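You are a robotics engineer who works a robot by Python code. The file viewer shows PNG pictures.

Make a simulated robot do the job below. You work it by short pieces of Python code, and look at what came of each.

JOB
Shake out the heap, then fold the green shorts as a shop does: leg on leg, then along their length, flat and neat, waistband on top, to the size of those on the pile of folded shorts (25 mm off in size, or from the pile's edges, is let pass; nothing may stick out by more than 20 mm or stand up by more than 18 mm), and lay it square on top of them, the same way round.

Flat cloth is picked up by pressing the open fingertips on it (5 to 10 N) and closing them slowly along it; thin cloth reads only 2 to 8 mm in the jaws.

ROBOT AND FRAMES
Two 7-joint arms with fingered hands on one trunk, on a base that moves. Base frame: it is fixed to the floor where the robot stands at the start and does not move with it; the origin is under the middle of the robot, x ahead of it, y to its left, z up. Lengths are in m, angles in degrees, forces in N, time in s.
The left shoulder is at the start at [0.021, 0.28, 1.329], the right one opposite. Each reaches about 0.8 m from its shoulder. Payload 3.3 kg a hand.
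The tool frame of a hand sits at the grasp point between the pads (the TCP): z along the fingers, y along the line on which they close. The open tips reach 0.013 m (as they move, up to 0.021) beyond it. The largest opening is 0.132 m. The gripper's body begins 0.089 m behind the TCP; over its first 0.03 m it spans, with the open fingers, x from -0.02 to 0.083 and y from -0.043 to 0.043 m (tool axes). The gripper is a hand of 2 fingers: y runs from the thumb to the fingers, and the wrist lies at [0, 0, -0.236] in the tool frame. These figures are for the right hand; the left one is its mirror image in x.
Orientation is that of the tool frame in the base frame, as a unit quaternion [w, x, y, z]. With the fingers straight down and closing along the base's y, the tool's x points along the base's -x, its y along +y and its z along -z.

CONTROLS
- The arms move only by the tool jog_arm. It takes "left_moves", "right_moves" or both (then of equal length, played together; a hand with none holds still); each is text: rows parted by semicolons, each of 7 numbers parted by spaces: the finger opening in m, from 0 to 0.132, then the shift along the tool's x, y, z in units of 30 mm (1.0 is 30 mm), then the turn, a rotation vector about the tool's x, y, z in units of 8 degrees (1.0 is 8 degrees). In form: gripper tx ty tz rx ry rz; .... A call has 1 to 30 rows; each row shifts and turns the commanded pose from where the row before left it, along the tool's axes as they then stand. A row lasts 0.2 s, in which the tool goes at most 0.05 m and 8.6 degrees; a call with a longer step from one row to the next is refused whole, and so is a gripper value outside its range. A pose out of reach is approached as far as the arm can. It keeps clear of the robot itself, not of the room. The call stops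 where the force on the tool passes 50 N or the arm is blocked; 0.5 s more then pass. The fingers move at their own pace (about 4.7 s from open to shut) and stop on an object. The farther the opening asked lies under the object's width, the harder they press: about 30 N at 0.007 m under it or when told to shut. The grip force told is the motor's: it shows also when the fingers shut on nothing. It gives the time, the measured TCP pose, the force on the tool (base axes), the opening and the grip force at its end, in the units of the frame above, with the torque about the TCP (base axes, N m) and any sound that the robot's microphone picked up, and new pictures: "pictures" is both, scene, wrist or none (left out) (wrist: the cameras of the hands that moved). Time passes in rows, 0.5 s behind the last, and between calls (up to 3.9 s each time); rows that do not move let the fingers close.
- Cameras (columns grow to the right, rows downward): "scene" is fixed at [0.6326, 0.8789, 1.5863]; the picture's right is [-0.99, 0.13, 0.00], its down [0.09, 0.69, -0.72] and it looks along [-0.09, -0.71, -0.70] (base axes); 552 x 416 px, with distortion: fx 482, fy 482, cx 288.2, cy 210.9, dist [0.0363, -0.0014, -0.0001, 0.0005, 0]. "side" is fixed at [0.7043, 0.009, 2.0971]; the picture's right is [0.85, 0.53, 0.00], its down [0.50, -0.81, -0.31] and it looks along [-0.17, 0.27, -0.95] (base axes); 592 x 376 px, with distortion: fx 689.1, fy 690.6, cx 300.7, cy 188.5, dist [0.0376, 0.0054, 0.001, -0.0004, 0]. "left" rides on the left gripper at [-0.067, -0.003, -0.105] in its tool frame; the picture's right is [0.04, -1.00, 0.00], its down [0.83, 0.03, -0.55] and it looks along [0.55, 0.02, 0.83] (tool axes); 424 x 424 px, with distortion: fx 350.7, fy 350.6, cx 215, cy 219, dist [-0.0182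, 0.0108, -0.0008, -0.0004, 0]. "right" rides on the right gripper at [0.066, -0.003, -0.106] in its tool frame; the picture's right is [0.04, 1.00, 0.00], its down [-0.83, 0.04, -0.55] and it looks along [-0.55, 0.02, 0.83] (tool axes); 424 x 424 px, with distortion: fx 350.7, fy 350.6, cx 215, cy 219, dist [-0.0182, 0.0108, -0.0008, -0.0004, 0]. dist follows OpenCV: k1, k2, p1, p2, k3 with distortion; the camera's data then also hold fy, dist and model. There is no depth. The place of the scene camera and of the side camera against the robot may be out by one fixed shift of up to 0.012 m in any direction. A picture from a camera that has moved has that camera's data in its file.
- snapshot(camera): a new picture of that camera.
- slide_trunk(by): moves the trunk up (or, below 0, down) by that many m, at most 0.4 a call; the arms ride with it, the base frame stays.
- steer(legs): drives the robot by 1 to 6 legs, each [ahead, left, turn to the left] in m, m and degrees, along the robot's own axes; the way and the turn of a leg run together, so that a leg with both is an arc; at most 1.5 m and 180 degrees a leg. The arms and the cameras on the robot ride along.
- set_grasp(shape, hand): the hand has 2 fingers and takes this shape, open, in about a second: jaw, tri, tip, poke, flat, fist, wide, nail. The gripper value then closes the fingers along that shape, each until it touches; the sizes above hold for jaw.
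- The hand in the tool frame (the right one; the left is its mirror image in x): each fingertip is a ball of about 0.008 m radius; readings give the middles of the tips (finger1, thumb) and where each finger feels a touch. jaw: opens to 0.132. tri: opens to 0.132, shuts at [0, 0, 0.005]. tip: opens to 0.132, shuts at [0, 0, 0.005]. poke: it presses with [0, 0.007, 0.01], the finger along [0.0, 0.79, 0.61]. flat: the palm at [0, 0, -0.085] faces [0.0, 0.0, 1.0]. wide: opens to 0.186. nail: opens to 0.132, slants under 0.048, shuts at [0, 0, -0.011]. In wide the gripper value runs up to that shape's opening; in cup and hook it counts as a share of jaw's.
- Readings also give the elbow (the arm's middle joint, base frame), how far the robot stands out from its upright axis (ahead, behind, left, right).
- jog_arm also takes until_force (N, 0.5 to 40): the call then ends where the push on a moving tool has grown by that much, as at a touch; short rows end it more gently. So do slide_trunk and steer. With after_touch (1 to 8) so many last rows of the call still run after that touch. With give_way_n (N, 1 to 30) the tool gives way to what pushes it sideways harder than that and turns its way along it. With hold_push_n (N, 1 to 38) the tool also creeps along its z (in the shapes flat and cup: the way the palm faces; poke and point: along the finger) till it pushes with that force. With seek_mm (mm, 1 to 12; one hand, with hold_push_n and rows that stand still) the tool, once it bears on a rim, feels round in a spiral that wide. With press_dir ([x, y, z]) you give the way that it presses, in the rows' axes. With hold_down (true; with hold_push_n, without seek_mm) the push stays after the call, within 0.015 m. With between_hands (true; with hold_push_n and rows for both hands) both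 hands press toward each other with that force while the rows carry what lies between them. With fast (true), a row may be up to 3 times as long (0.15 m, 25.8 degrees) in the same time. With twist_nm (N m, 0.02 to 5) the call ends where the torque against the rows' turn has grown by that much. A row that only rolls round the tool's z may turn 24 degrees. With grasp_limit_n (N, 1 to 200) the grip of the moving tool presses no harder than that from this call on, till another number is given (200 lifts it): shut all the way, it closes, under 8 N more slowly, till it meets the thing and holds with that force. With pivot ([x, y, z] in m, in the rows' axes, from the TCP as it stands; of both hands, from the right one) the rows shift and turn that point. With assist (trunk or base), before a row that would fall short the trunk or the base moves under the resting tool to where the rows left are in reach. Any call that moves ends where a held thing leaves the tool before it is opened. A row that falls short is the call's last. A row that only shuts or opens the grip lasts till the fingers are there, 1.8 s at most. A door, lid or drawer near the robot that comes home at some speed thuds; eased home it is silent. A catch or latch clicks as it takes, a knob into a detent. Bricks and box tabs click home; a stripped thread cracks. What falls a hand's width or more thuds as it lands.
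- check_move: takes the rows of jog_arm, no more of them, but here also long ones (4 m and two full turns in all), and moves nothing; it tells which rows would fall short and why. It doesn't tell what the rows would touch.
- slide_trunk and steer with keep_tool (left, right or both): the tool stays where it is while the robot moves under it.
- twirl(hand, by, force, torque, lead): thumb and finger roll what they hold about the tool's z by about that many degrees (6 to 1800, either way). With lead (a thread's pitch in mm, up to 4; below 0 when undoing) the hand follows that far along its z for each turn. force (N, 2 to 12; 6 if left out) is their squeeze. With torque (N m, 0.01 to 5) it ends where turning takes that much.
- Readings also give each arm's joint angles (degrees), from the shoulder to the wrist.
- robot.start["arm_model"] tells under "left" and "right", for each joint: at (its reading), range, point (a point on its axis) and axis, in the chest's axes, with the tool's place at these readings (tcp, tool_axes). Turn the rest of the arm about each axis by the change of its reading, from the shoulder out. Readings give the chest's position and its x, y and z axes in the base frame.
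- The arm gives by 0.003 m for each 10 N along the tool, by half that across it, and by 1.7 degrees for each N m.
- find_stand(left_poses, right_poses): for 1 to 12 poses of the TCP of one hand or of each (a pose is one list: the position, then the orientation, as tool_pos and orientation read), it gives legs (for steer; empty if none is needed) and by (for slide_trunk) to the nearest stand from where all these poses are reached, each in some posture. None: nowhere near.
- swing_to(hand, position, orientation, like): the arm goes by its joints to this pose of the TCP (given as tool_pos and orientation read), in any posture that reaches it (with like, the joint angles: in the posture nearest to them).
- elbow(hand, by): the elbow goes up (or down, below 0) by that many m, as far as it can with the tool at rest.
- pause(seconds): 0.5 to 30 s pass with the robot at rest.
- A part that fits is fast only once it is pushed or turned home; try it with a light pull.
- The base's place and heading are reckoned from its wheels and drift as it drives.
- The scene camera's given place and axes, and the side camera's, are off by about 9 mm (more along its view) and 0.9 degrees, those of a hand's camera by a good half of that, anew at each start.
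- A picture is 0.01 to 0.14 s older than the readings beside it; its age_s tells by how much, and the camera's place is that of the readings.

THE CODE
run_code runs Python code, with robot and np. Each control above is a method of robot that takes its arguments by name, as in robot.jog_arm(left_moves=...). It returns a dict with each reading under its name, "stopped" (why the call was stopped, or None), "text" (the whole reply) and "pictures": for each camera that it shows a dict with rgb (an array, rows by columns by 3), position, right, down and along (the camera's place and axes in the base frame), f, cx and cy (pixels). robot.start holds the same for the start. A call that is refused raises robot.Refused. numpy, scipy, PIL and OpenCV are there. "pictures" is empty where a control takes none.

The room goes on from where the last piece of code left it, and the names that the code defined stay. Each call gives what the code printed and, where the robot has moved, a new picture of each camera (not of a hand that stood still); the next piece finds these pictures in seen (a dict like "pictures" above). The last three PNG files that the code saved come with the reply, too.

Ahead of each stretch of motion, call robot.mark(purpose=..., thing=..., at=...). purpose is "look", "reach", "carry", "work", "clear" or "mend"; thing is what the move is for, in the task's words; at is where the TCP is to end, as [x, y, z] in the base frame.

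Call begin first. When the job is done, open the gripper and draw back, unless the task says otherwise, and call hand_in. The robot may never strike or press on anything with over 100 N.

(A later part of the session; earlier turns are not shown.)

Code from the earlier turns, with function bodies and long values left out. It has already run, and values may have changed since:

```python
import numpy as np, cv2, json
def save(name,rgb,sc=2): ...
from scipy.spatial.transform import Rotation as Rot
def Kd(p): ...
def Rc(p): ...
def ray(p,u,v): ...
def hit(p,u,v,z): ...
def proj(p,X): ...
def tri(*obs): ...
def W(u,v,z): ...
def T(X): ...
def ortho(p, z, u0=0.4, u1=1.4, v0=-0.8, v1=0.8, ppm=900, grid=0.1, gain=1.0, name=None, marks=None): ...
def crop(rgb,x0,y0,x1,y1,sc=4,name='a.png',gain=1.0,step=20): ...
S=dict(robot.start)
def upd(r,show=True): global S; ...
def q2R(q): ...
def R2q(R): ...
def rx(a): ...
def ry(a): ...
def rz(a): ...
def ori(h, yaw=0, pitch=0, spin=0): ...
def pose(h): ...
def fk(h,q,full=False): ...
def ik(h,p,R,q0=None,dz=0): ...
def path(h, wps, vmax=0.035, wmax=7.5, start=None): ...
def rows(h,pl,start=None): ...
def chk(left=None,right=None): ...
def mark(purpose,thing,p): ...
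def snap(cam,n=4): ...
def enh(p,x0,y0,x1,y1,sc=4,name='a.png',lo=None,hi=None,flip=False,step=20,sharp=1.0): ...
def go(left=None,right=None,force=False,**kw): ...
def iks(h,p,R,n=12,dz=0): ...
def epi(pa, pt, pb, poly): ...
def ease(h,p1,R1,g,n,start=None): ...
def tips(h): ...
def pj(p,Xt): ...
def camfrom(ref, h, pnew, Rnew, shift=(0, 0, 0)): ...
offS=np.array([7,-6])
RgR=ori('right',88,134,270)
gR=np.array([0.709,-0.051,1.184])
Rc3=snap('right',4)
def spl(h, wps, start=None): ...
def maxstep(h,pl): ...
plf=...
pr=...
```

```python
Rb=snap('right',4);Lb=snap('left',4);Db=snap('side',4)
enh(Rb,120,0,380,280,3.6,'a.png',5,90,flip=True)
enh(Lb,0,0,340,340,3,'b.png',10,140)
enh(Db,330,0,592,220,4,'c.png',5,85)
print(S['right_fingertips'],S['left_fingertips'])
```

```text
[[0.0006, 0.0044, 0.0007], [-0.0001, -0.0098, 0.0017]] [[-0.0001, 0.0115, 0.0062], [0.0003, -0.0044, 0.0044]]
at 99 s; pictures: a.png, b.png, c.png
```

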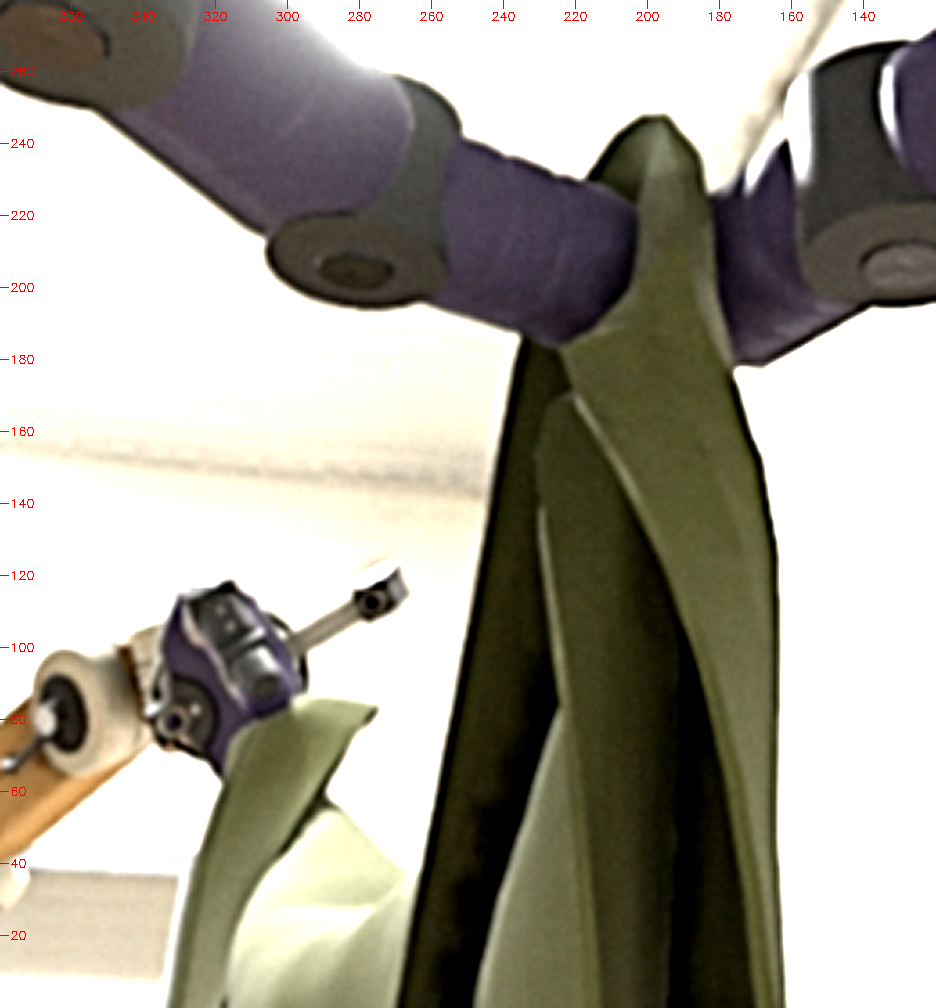

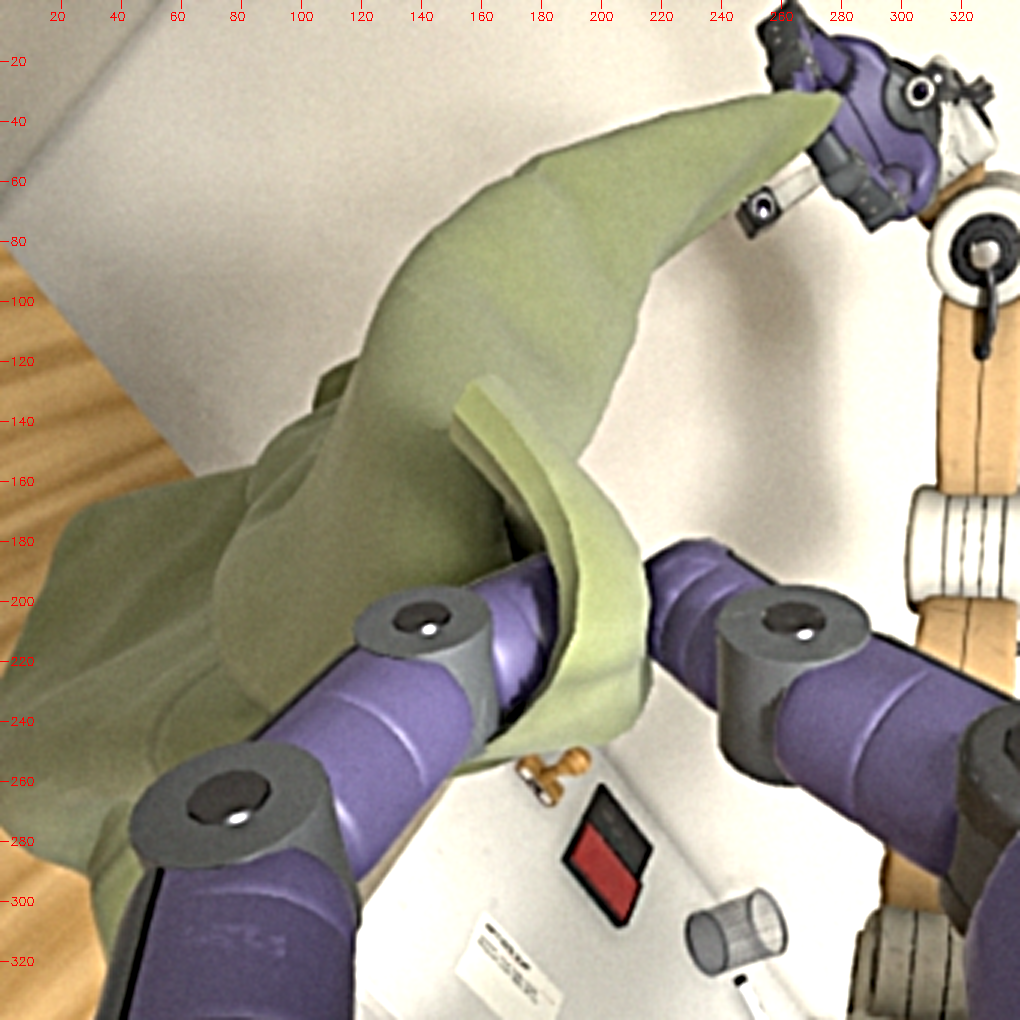

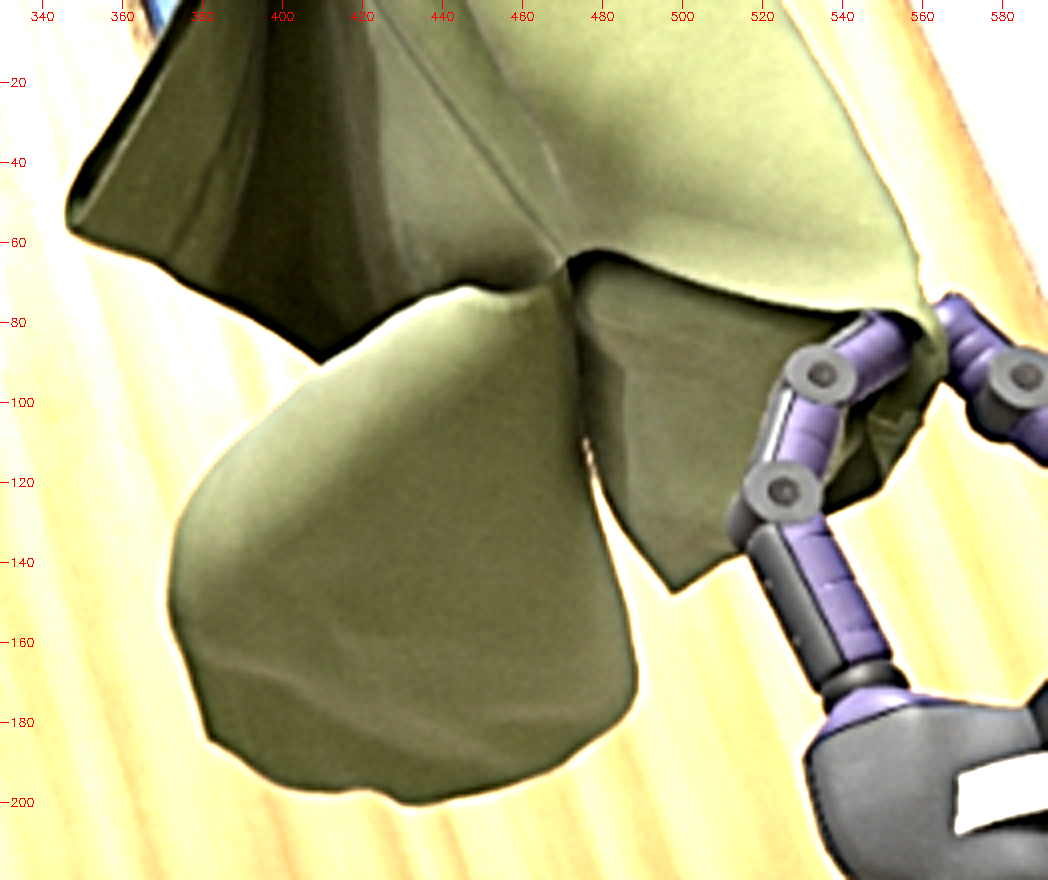

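```python
plf=ease('left',[0.77,-0.02,1.54],ori('left',-50,80,55),0.0,14)
pr=spl('right',[([0.82,-0.26,1.33],ori('right',78,85,185),0.0,7),([0.83,-0.14,1.17],ori('right',72,90,190),0.0,7)])
print([round(float(np.linalg.norm(a[0]-b[0])),3) for a,b in zip(plf,pr)])
Rr=pr[-1][1];pe=pr[-1][0]
pr2=path('right',[(pe,Rr,0.04,1),(pe,Rr,0.05,2),([0.79,-0.23,1.17],ori('right',68,84,185),0.05,4),([0.72,-0.25,1.17],ori('right',62,76,180),0.05,3)],start=(pe,Rr))
mark('mend','lower and let go of the hem corner, to take the second waist corner',pr2[-1][0])
r=go(plf,pr+pr2)
```

```text
[0.371, 0.369, 0.366, 0.362, 0.358, 0.355, 0.351, 0.349, 0.349, 0.352, 0.358, 0.368, 0.379, 0.394]
stopped: None t 105.7
left uvz [ 0.7688 -0.021   1.5405] F [-2.1 -2.1 -2.3] w 0.0 gf 30.1 q [139.5, 27.6, -86.5, 104.3, -39.6, -5.4, -74.2]
right uvz [ 0.7202 -0.2497  1.1689] F [ 0.1 -0.3 -0.1] w 0.0493 gf 0.0 q [65.6, 91.6, -86.7, 121.7, -3.7, 28.9, -20.8]
at 106 s; pictures: scene, right, left, side
```

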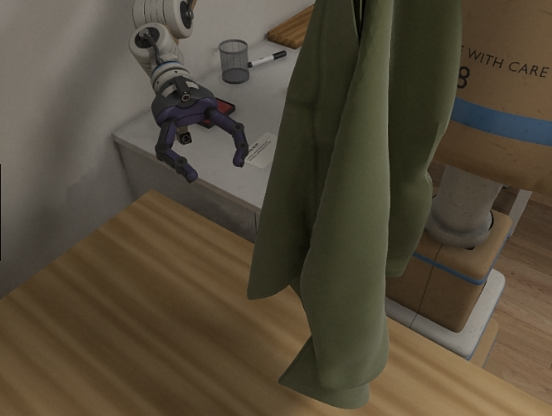

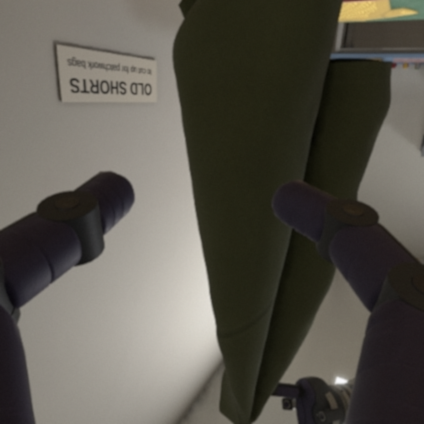

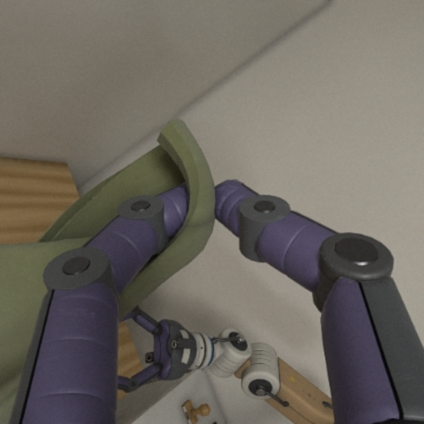

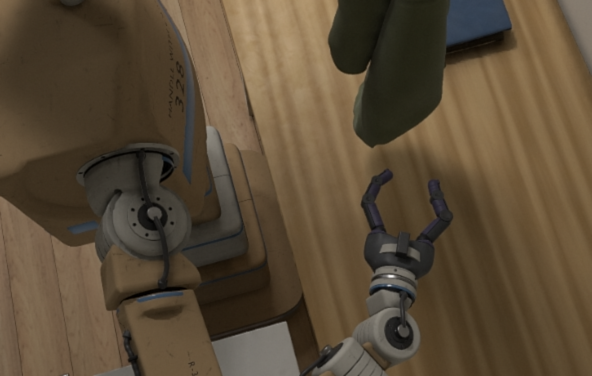

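```python
Rb=snap('right',4);Sb=snap('scene',5);Db=snap('side',4)
enh(Rb,150,0,424,424,2.5,'a.png',5,60,flip=True)
enh(Sb,230,0,470,416,2.6,'b.png',10,110)
enh(Db,310,0,470,160,6,'c.png',5,80,step=10)
```

```text
at 111 s; pictures: a.png, b.png, c.png
```

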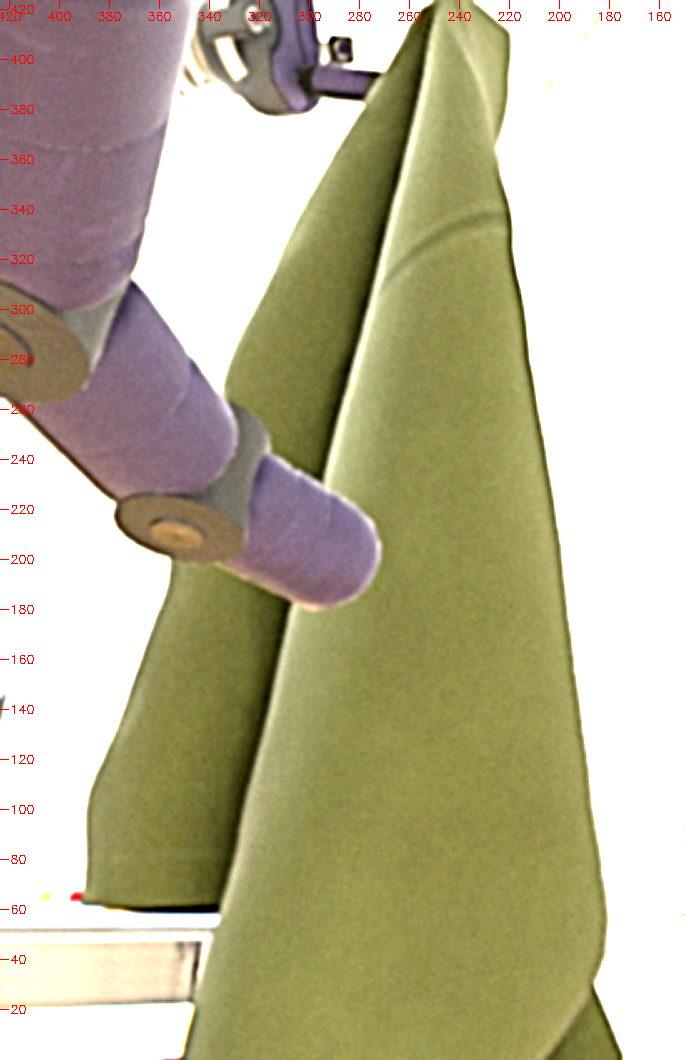

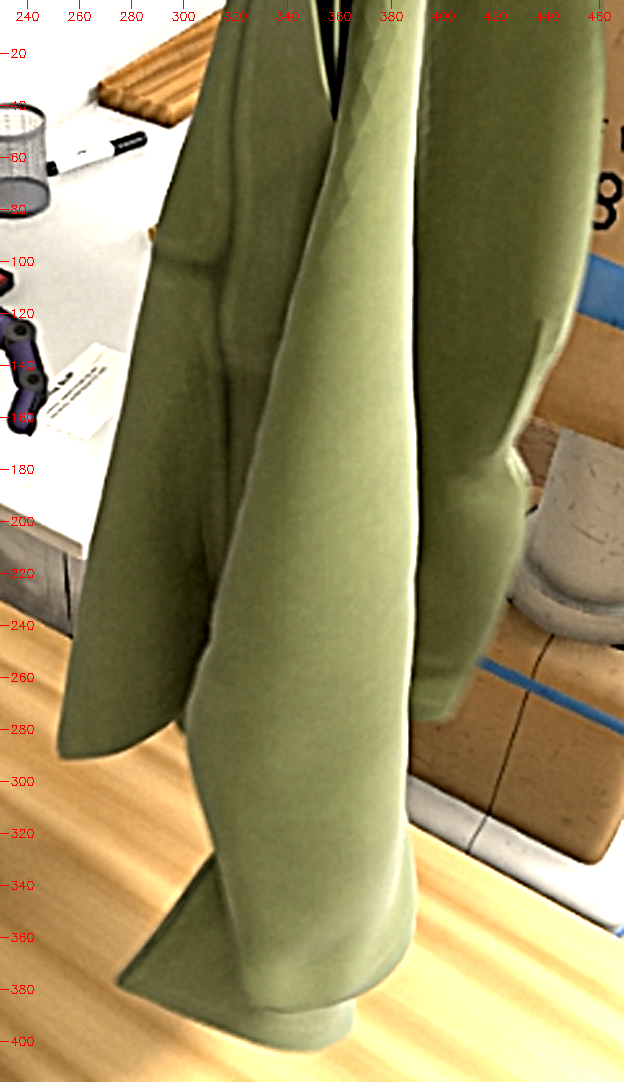

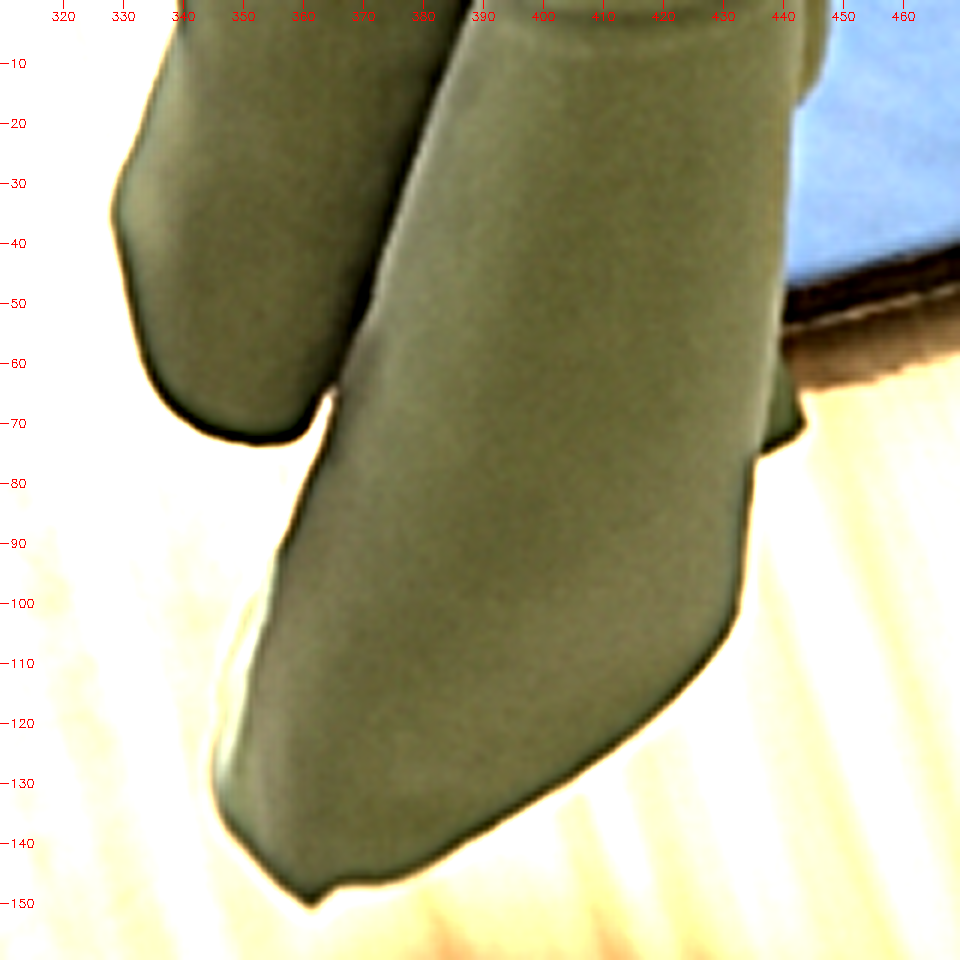

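```python
plf=ease('left',[0.71,-0.02,1.60],ori('left',-98,78,22),0.0,16)
pr=spl('right',[([0.73,-0.22,1.13],ori('right',75,100,180),0.045,7),([0.735,-0.17,1.13],ori('right',85,128,180),0.04,9)])
mark('reach','second waistband corner of the green shorts',pr[-1][0])
r=go(plf,pr)
```

```text
stopped: None t 115.6
left uvz [ 0.7109 -0.0198  1.5996] F [-0.3 -1.5 -2.6] w 0.0 gf 29.4 q [131.3, 21.8, -87.9, 65.2, -10.7, 60.0, -125.9]
right uvz [ 0.7354 -0.1698  1.1302] F [-0.  -0.3  0.5] w 0.0387 gf 0.0 q [25.6, 30.5, -54.9, 60.1, 45.4, 87.5, 4.1]
at 116 s; pictures: scene, right, left, side
```

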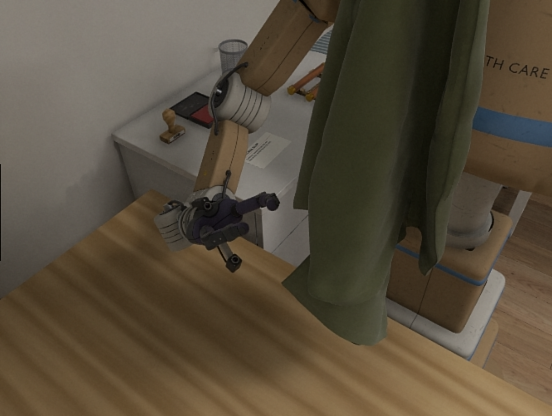

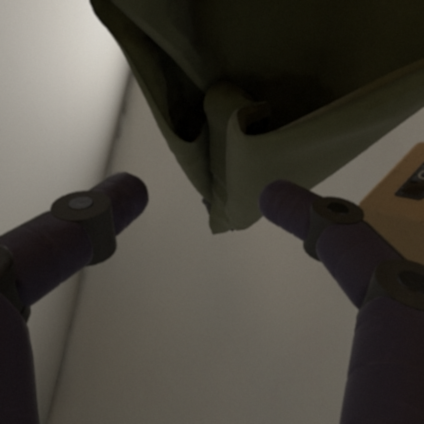

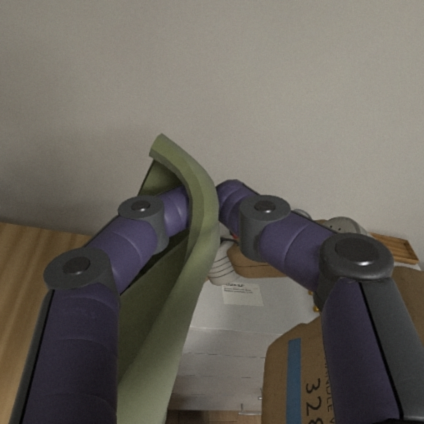

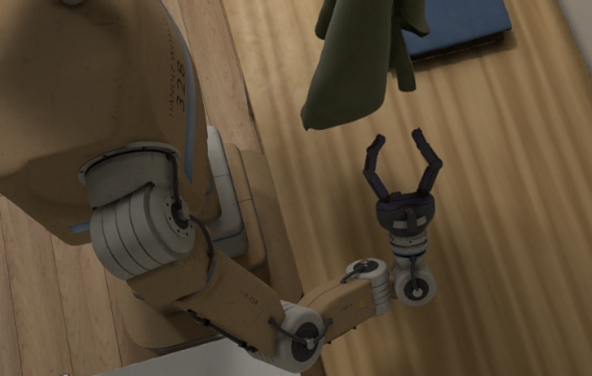

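```python
Rb=snap('right',5);Sb=snap('scene',5);Db=snap('side',4)
enh(Rb,0,0,424,424,2.4,'a.png',5,100)
enh(Sb,220,0,540,380,2.8,'b.png',10,110)
enh(Db,280,0,460,180,5.5,'c.png',5,80,step=10)
```

```text
at 117 s; pictures: a.png, b.png, c.png
```

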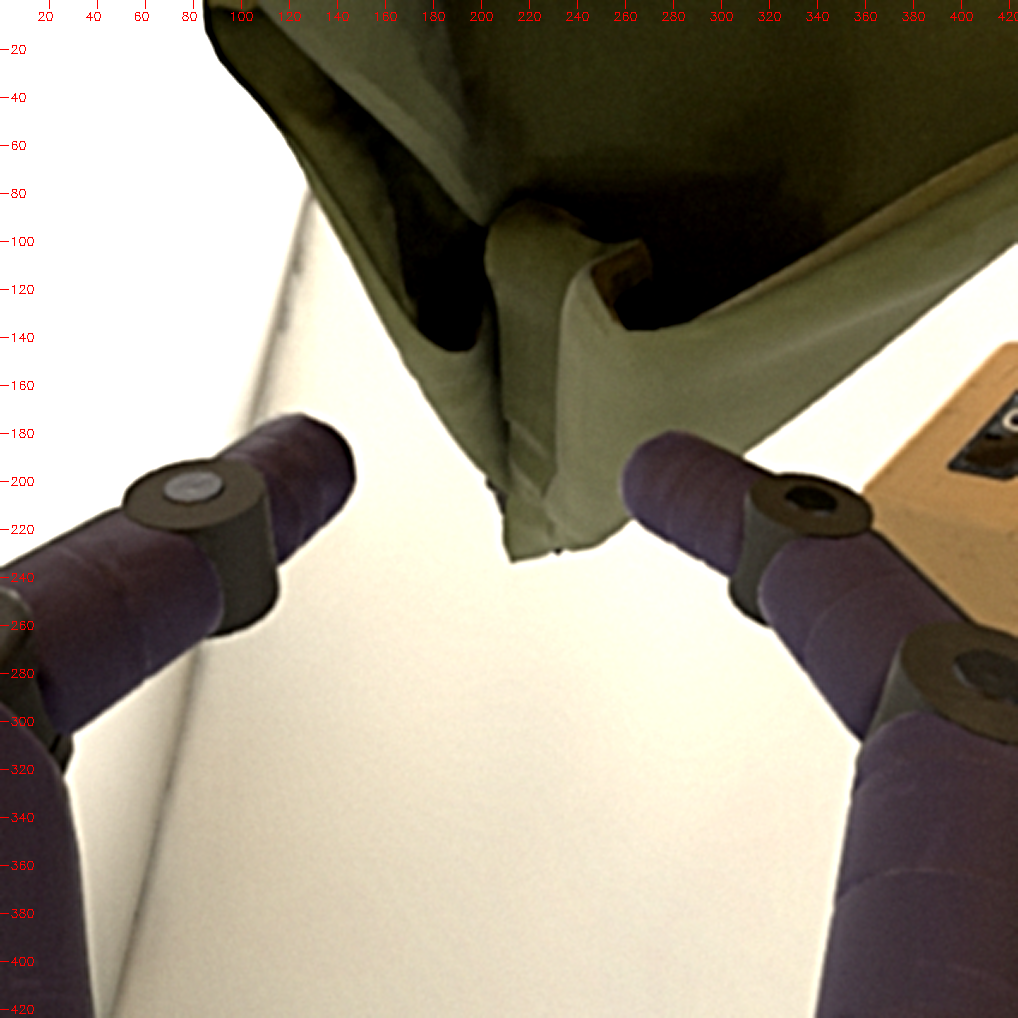

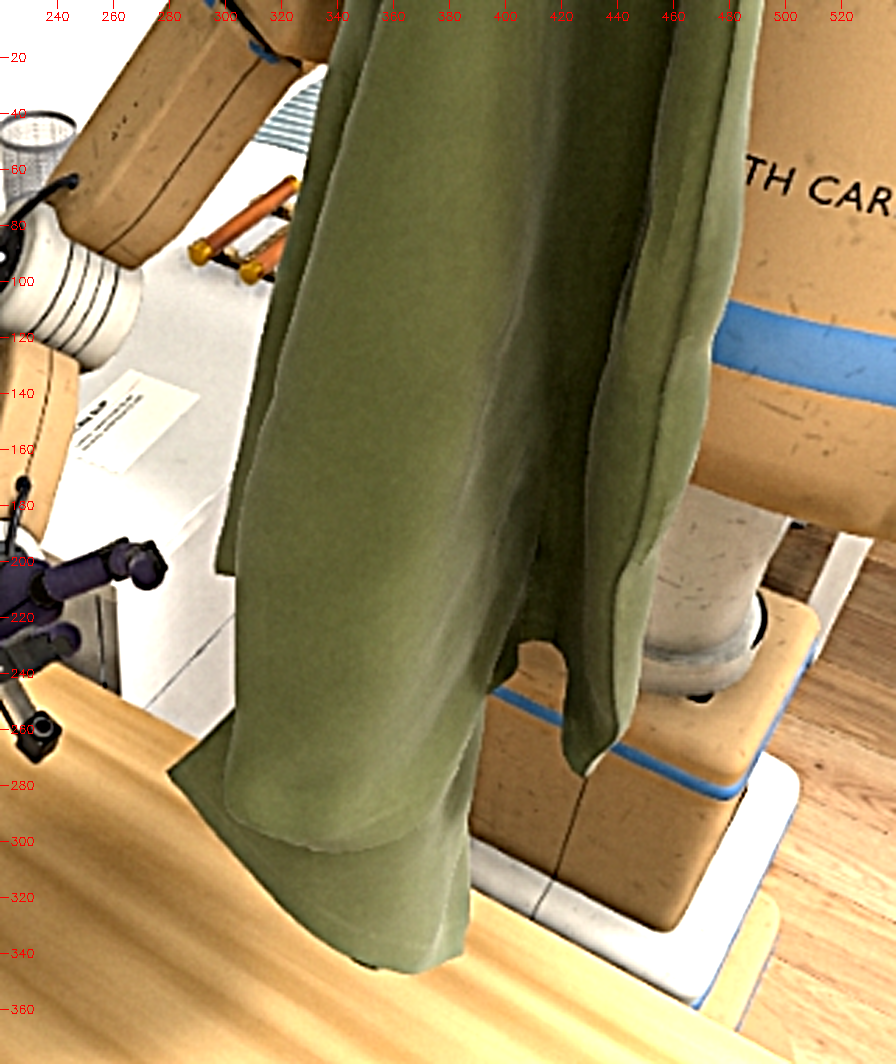

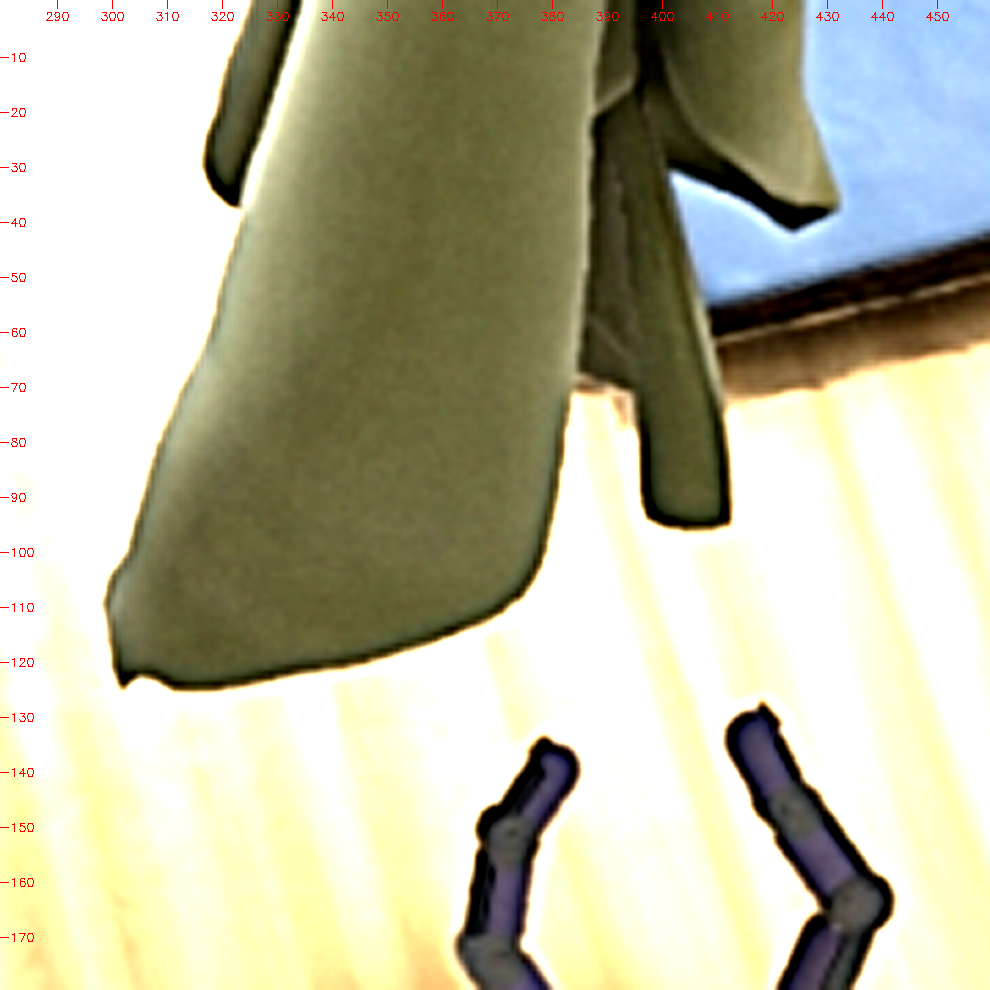

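```python
Rb=snap('right',10);Db=snap('side',8)
enh(Rb,150,50,330,240,5.5,'a.png',5,60,step=10)
enh(Db,370,0,440,110,9,'c.png',5,70,step=10)
G=pose('left')[0]
for pt in [(204,100),(220,85),(241,108),(262,100),(258,136),(190,145),(424,55)]:
    o,rr=ray(Rb,*pt);print(pt,[(T(o+rr*d).round(3).tolist(),float(np.linalg.norm(T(o+rr*d)-G).round(3)),proj(Db,o+rr*d).round(0)[0].tolist()) for d in (0.2,0.24,0.28)])
X,e=tri((Db,404,95),(Sb,*(np.array([280,276])-offS)));print('tip',T(X).round(3),e)
X,e=tri((Db,424,41),(Sb,*(np.array([305,288])-offS)));print('H1',T(X).round(3),e)
X,e=tri((Db,375,106),(Sb,*(np.array([297,204])-offS)));print('bend',T(X).round(3),e)
```

```text
(204, 100) [([0.749, -0.092, 1.172], 0.435, [397.0, 81.0]), ([0.752, -0.068, 1.204], 0.401, [397.0, 56.0]), ([0.755, -0.044, 1.236], 0.367, [397.0, 30.0])]
(220, 85) [([0.741, -0.085, 1.167], 0.438, [391.0, 80.0]), ([0.742, -0.059, 1.198], 0.405, [389.0, 55.0]), ([0.744, -0.034, 1.229], 0.373, [387.0, 28.0])]
(241, 108) [([0.728, -0.093, 1.174], 0.433, [385.0, 85.0]), ([0.727, -0.069, 1.206], 0.397, [381.0, 60.0]), ([0.726, -0.045, 1.238], 0.363, [378.0, 35.0])]
(262, 100) [([0.718, -0.089, 1.17], 0.435, [377.0, 85.0]), ([0.715, -0.064, 1.201], 0.401, [372.0, 61.0]), ([0.711, -0.04, 1.233], 0.368, [367.0, 36.0])]
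(258, 136) [([0.717, -0.105, 1.181], 0.427, [380.0, 91.0]), ([0.714, -0.083, 1.214], 0.39, [376.0, 68.0]), ([0.71, -0.061, 1.248], 0.354, [372.0, 43.0])]
(190, 145) [([0.754, -0.112, 1.185], 0.427, [406.0, 88.0]), ([0.758, -0.093, 1.22], 0.39, [408.0, 64.0]), ([0.762, -0.073, 1.254], 0.353, [410.0, 39.0])]
(424, 55) [([0.649, -0.08, 1.137], 0.471, [330.0, 101.0]), ([0.632, -0.054, 1.161], 0.446, [315.0, 81.0]), ([0.615, -0.027, 1.186], 0.424, [299.0, 60.0])]
tip [ 0.776 -0.093  1.104] [0.008, 0.008]
H1 [ 0.814 -0.036  1.163] [0.0032, 0.0032]
bend [ 0.71  -0.119  1.16 ] [0.0033, 0.0033]
at 117 s; pictures: a.png, c.png
```

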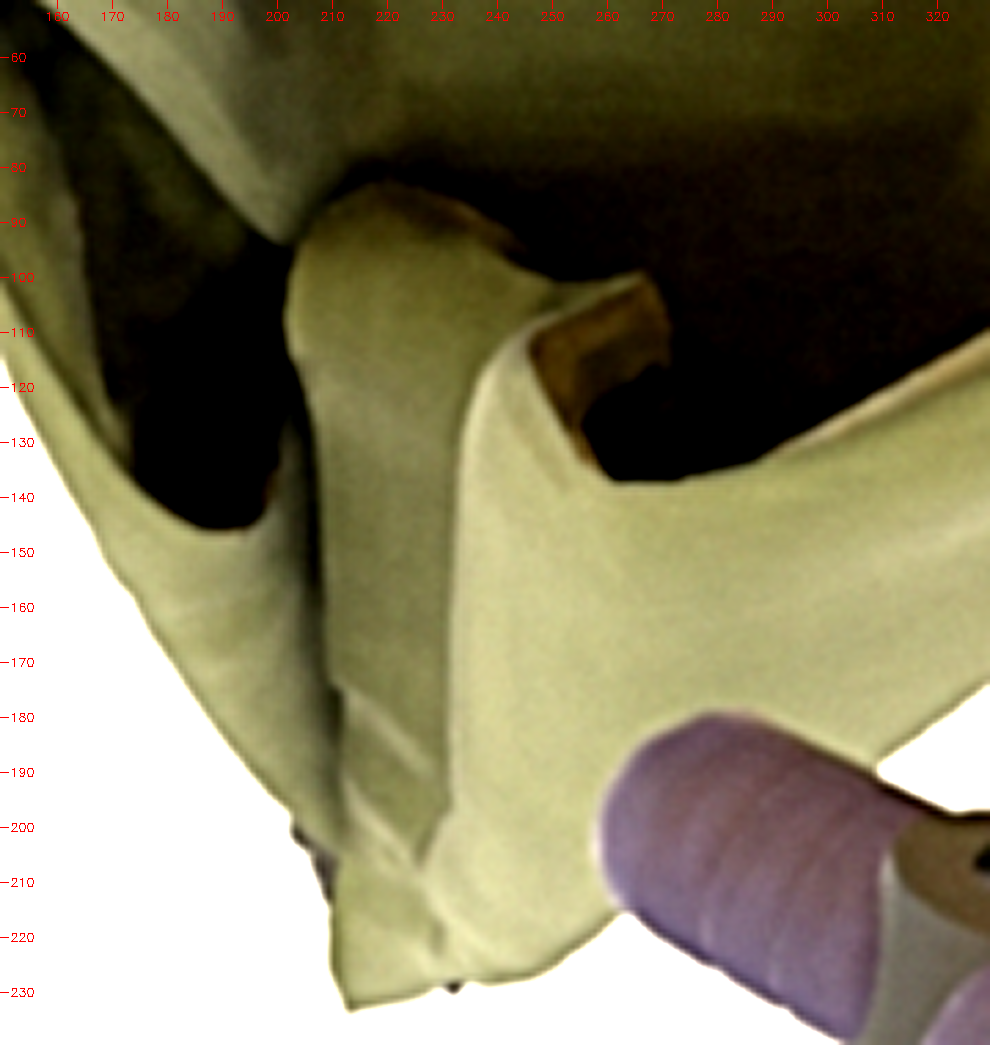

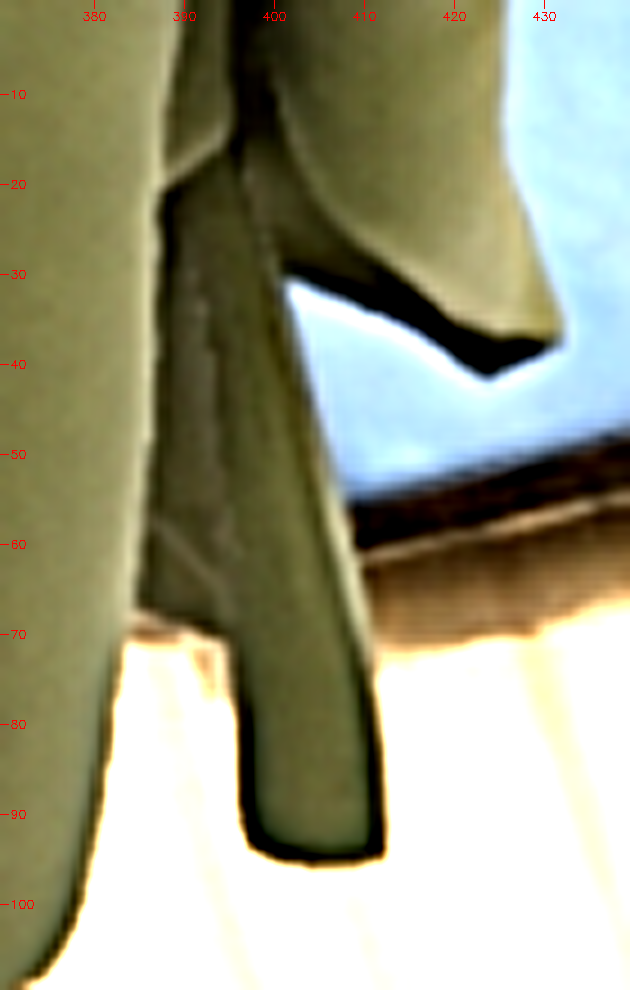

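```python
RbOld=Rb
RgR=ori('right',90,134,270)
gR=np.array([0.742,-0.036,1.267])
p=gR+np.array([0.002,-0.052,-0.048])
pr=spl('right',[([0.745,-0.15,1.165],ori('right',89,131,240),0.035,8),(p,RgR,0.032,6)])
mark('reach','second waistband corner of the green shorts',p)
r=go(None,pr)
Rc2=snap('right',8)
print(tips('right'))
print(pj(Rc2,[gR,[0.756,-0.033,1.25],[0.72,-0.03,1.245]]).round(0))
enh(Rc2,60,0,380,300,3.2,'a.png',4,55,step=20)
```

```text
stopped: None t 119.8
left uvz [ 0.711  -0.0194  1.5996] F [-0.3 -1.1 -2.6] w 0.0 gf 29.9 q [131.3, 21.8, -87.9, 65.4, -10.7, 59.9, -125.9]
right uvz [ 0.7444 -0.0872  1.2181] F [-0.3  0.   0.6] w 0.0316 gf 0.1 q [43.5, 24.5, -84.5, 63.7, 76.9, 63.7, -65.2]
[array([ 0.74408524, -0.06649241,  1.20435389]), array([ 0.74414504, -0.09992006,  1.23894029])]
[[216. 144.]
 [246. 125.]
 [251. 191.]]
at 120 s; pictures: scene, right, side, a.png
```

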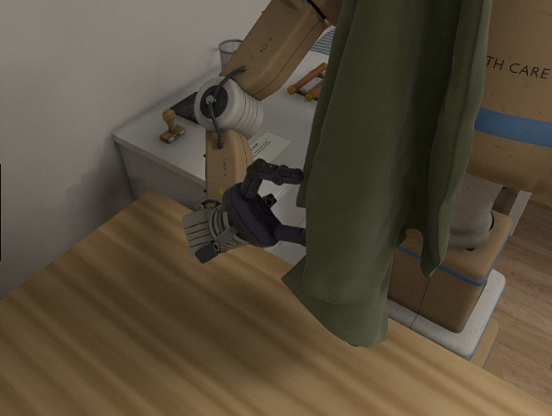

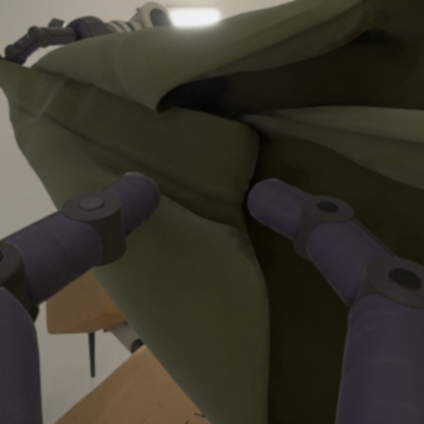

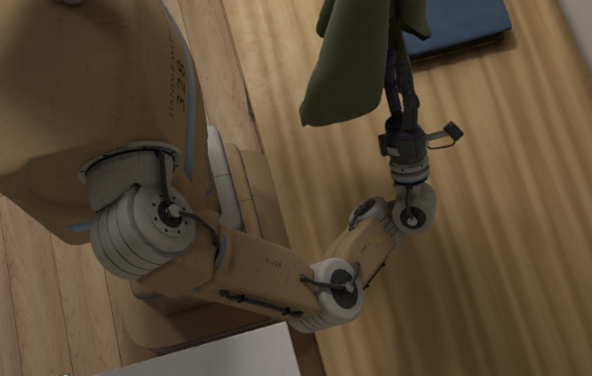

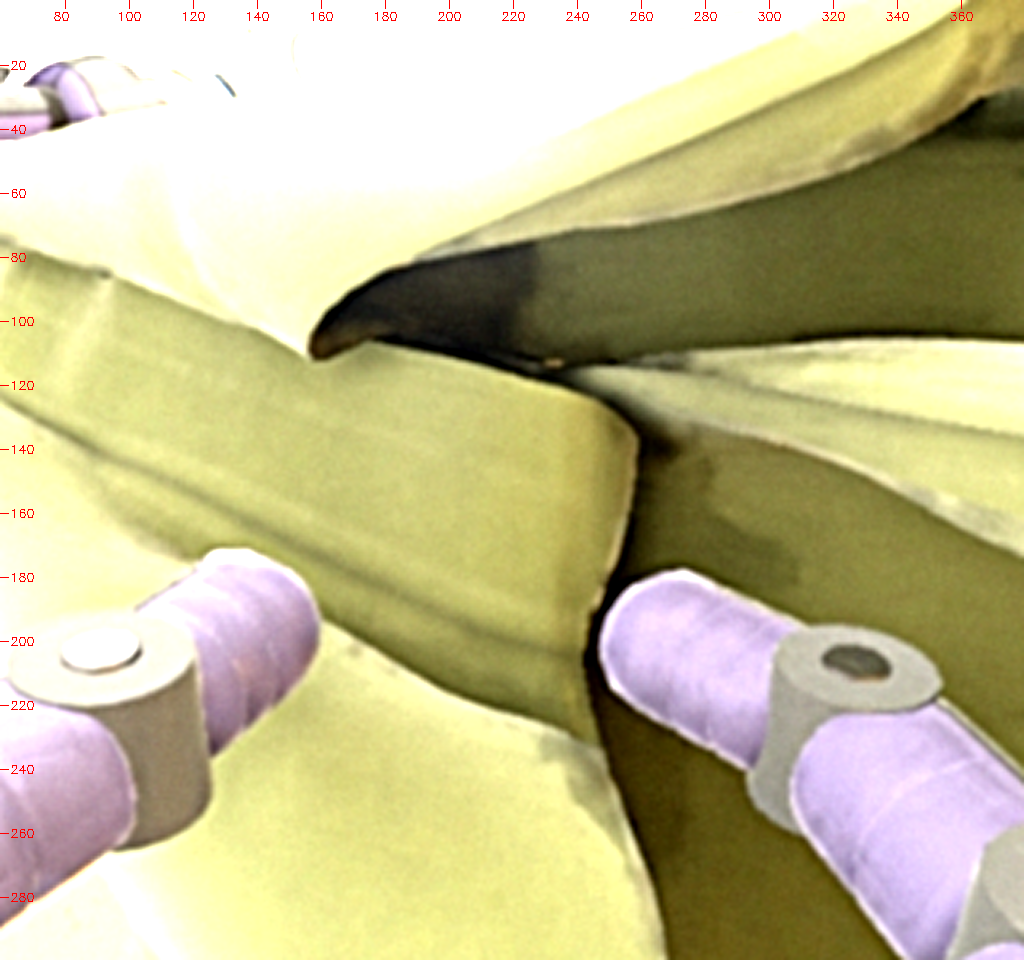

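```python
eo=[(212,200),(210,172),(207,130),(202,108),(205,95),(212,86),(220,83),(232,87),(245,96),(252,101),(265,100)]
for pt in [(200,110),(230,118),(247,124),(258,136),(257,155),(252,175),(244,195),(243,210)]:
    print(pt,epi(Rc2,pt,RbOld,eo))
enh(Rc2,150,80,330,260,5.5,'a.png',4,50,step=10)
```

```text
(200, 110) (array([0.6835, 0.1377, 1.4576]), array([264.7, 100. ]), np.float64(0.0))
(230, 118) (array([ 0.7572, -0.0343,  1.2594]), array([202.1, 108.6]), np.float64(0.0001))
(247, 124) (array([0.7373, 0.013 , 1.2854]), array([229.5,  86.2]), np.float64(0.0))
(258, 136) (array([ 0.7401, -0.0052,  1.2624]), array([226.2,  85.1]), np.float64(0.0))
(257, 155) (array([ 0.7541, -0.0546,  1.2261]), array([202.8, 104.3]), np.float64(0.0))
(252, 175) (array([ 0.7248, -0.0222,  1.2513]), array([243.3,  94.8]), np.float64(0.0))
(244, 195) (array([ 0.7108, -0.0228,  1.2551]), array([259.7, 100.4]), np.float64(0.0))
(243, 210) (array([ 0.7483, -0.0841,  1.2082]), array([206.1, 126.1]), np.float64(0.0001))
at 120 s; pictures: a.png
```

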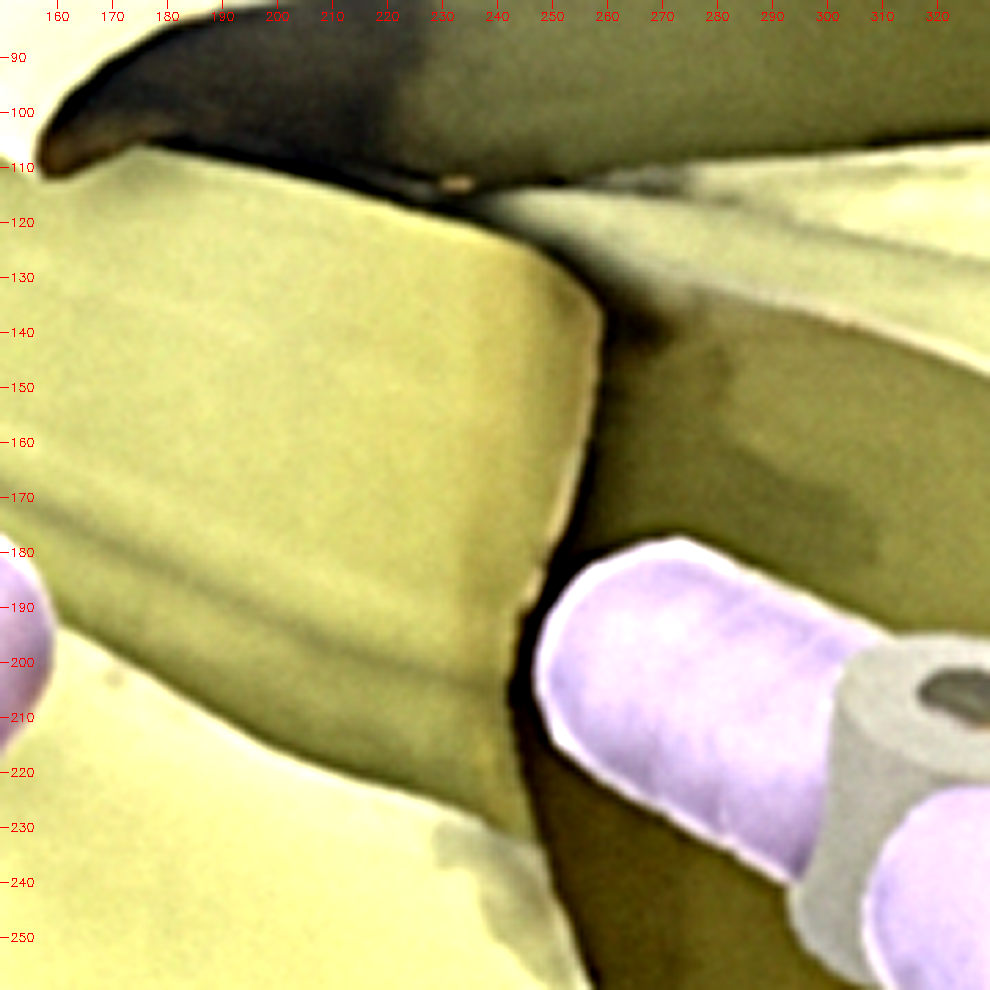

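```python
gR=np.array([0.738,-0.029,1.267])
mark('reach','second waistband corner of the green shorts',gR)
r=go(None,path('right',[([0.739,-0.032,1.246],RgR,0.043,5),(gR,RgR,0.043,3)]))
Rc3=snap('right',6)
print(tips('right'))
enh(Rc3,60,40,380,340,3.2,'a.png',3,50,step=20)
```

```text
stopped: None t 122.0
left uvz [ 0.711  -0.0192  1.5996] F [-0.3 -1.1 -2.6] w 0.0 gf 30.3 q [131.3, 21.8, -87.9, 65.3, -10.7, 59.9, -125.8]
right uvz [ 0.7377 -0.0293  1.2671] F [-0.2 -0.3  0.4] w 0.0433 gf 0.2 q [54.4, 27.0, -95.9, 81.7, 63.9, 47.5, -85.2]
[array([ 0.73856592, -0.00441263,  1.24937354]), array([ 0.73787467, -0.04619912,  1.29229243])]
at 123 s; pictures: scene, right, side, a.png
```

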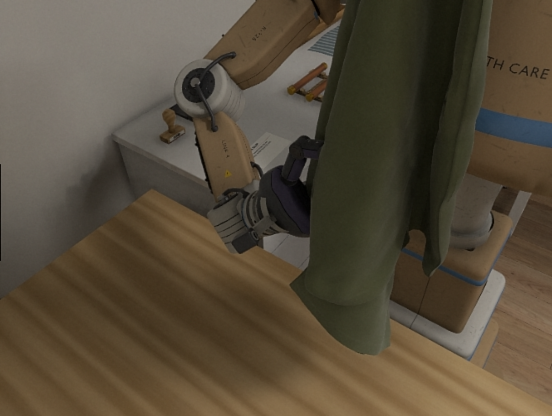

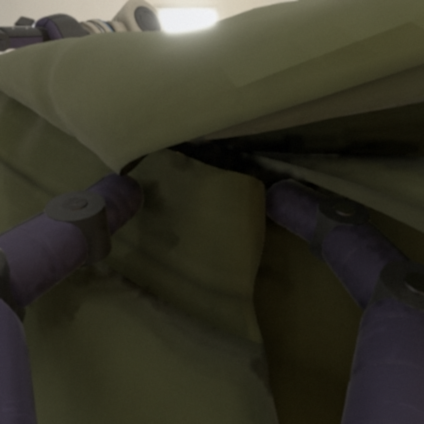

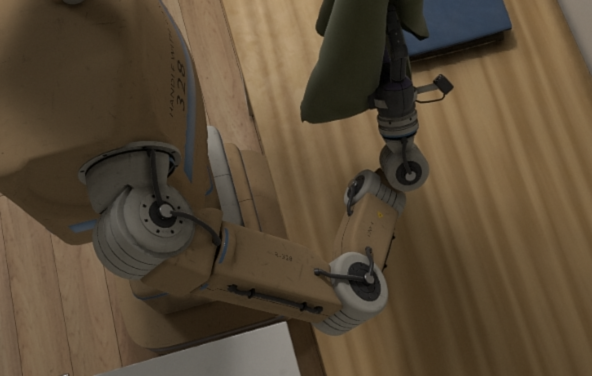

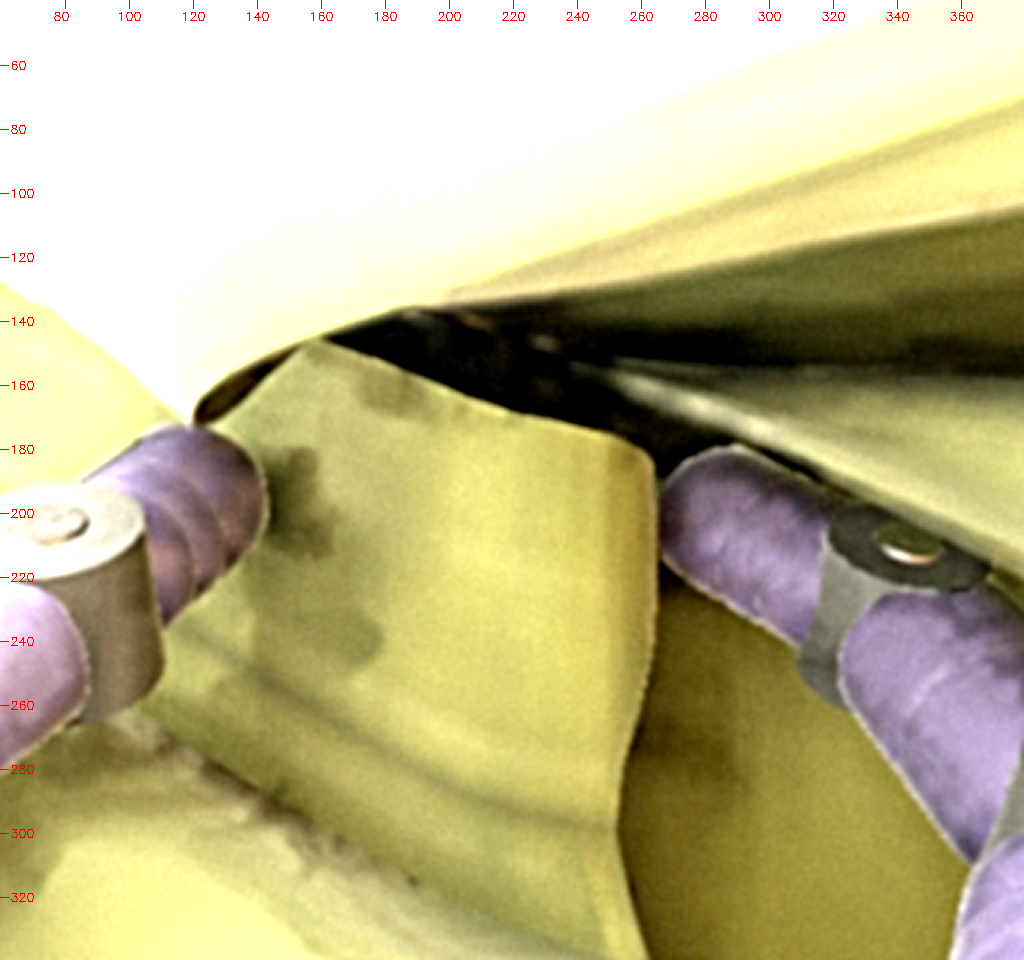

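```python
gR=np.array([0.731,-0.027,1.274])
mark('reach','second waistband corner of the green shorts',gR)
r=go(None,path('right',[(gR,RgR,0.043,2),(None,None,0.0,3)]))
Rc3=snap('right',6)
print(S['right_fingertips'])
enh(Rc3,60,40,380,340,3.2,'a.png',3,55,step=20)
```

```text
stopped: None t 126.5
left uvz [ 0.7104 -0.0193  1.5999] F [-0.5 -1.1 -2.3] w 0.0 gf 30.5 q [131.3, 21.8, -87.9, 65.3, -10.7, 59.9, -125.8]
right uvz [ 0.7307 -0.0269  1.2744] F [-0.6 -0.1  0.4] w 0.0 gf 29.6 q [55.3, 27.6, -96.9, 84.6, 63.4, 46.0, -86.8]
[[0.0, 0.0068, 0.0062], [0.0003, -0.0062, 0.006]]
at 127 s; pictures: scene, right, side, a.png
```

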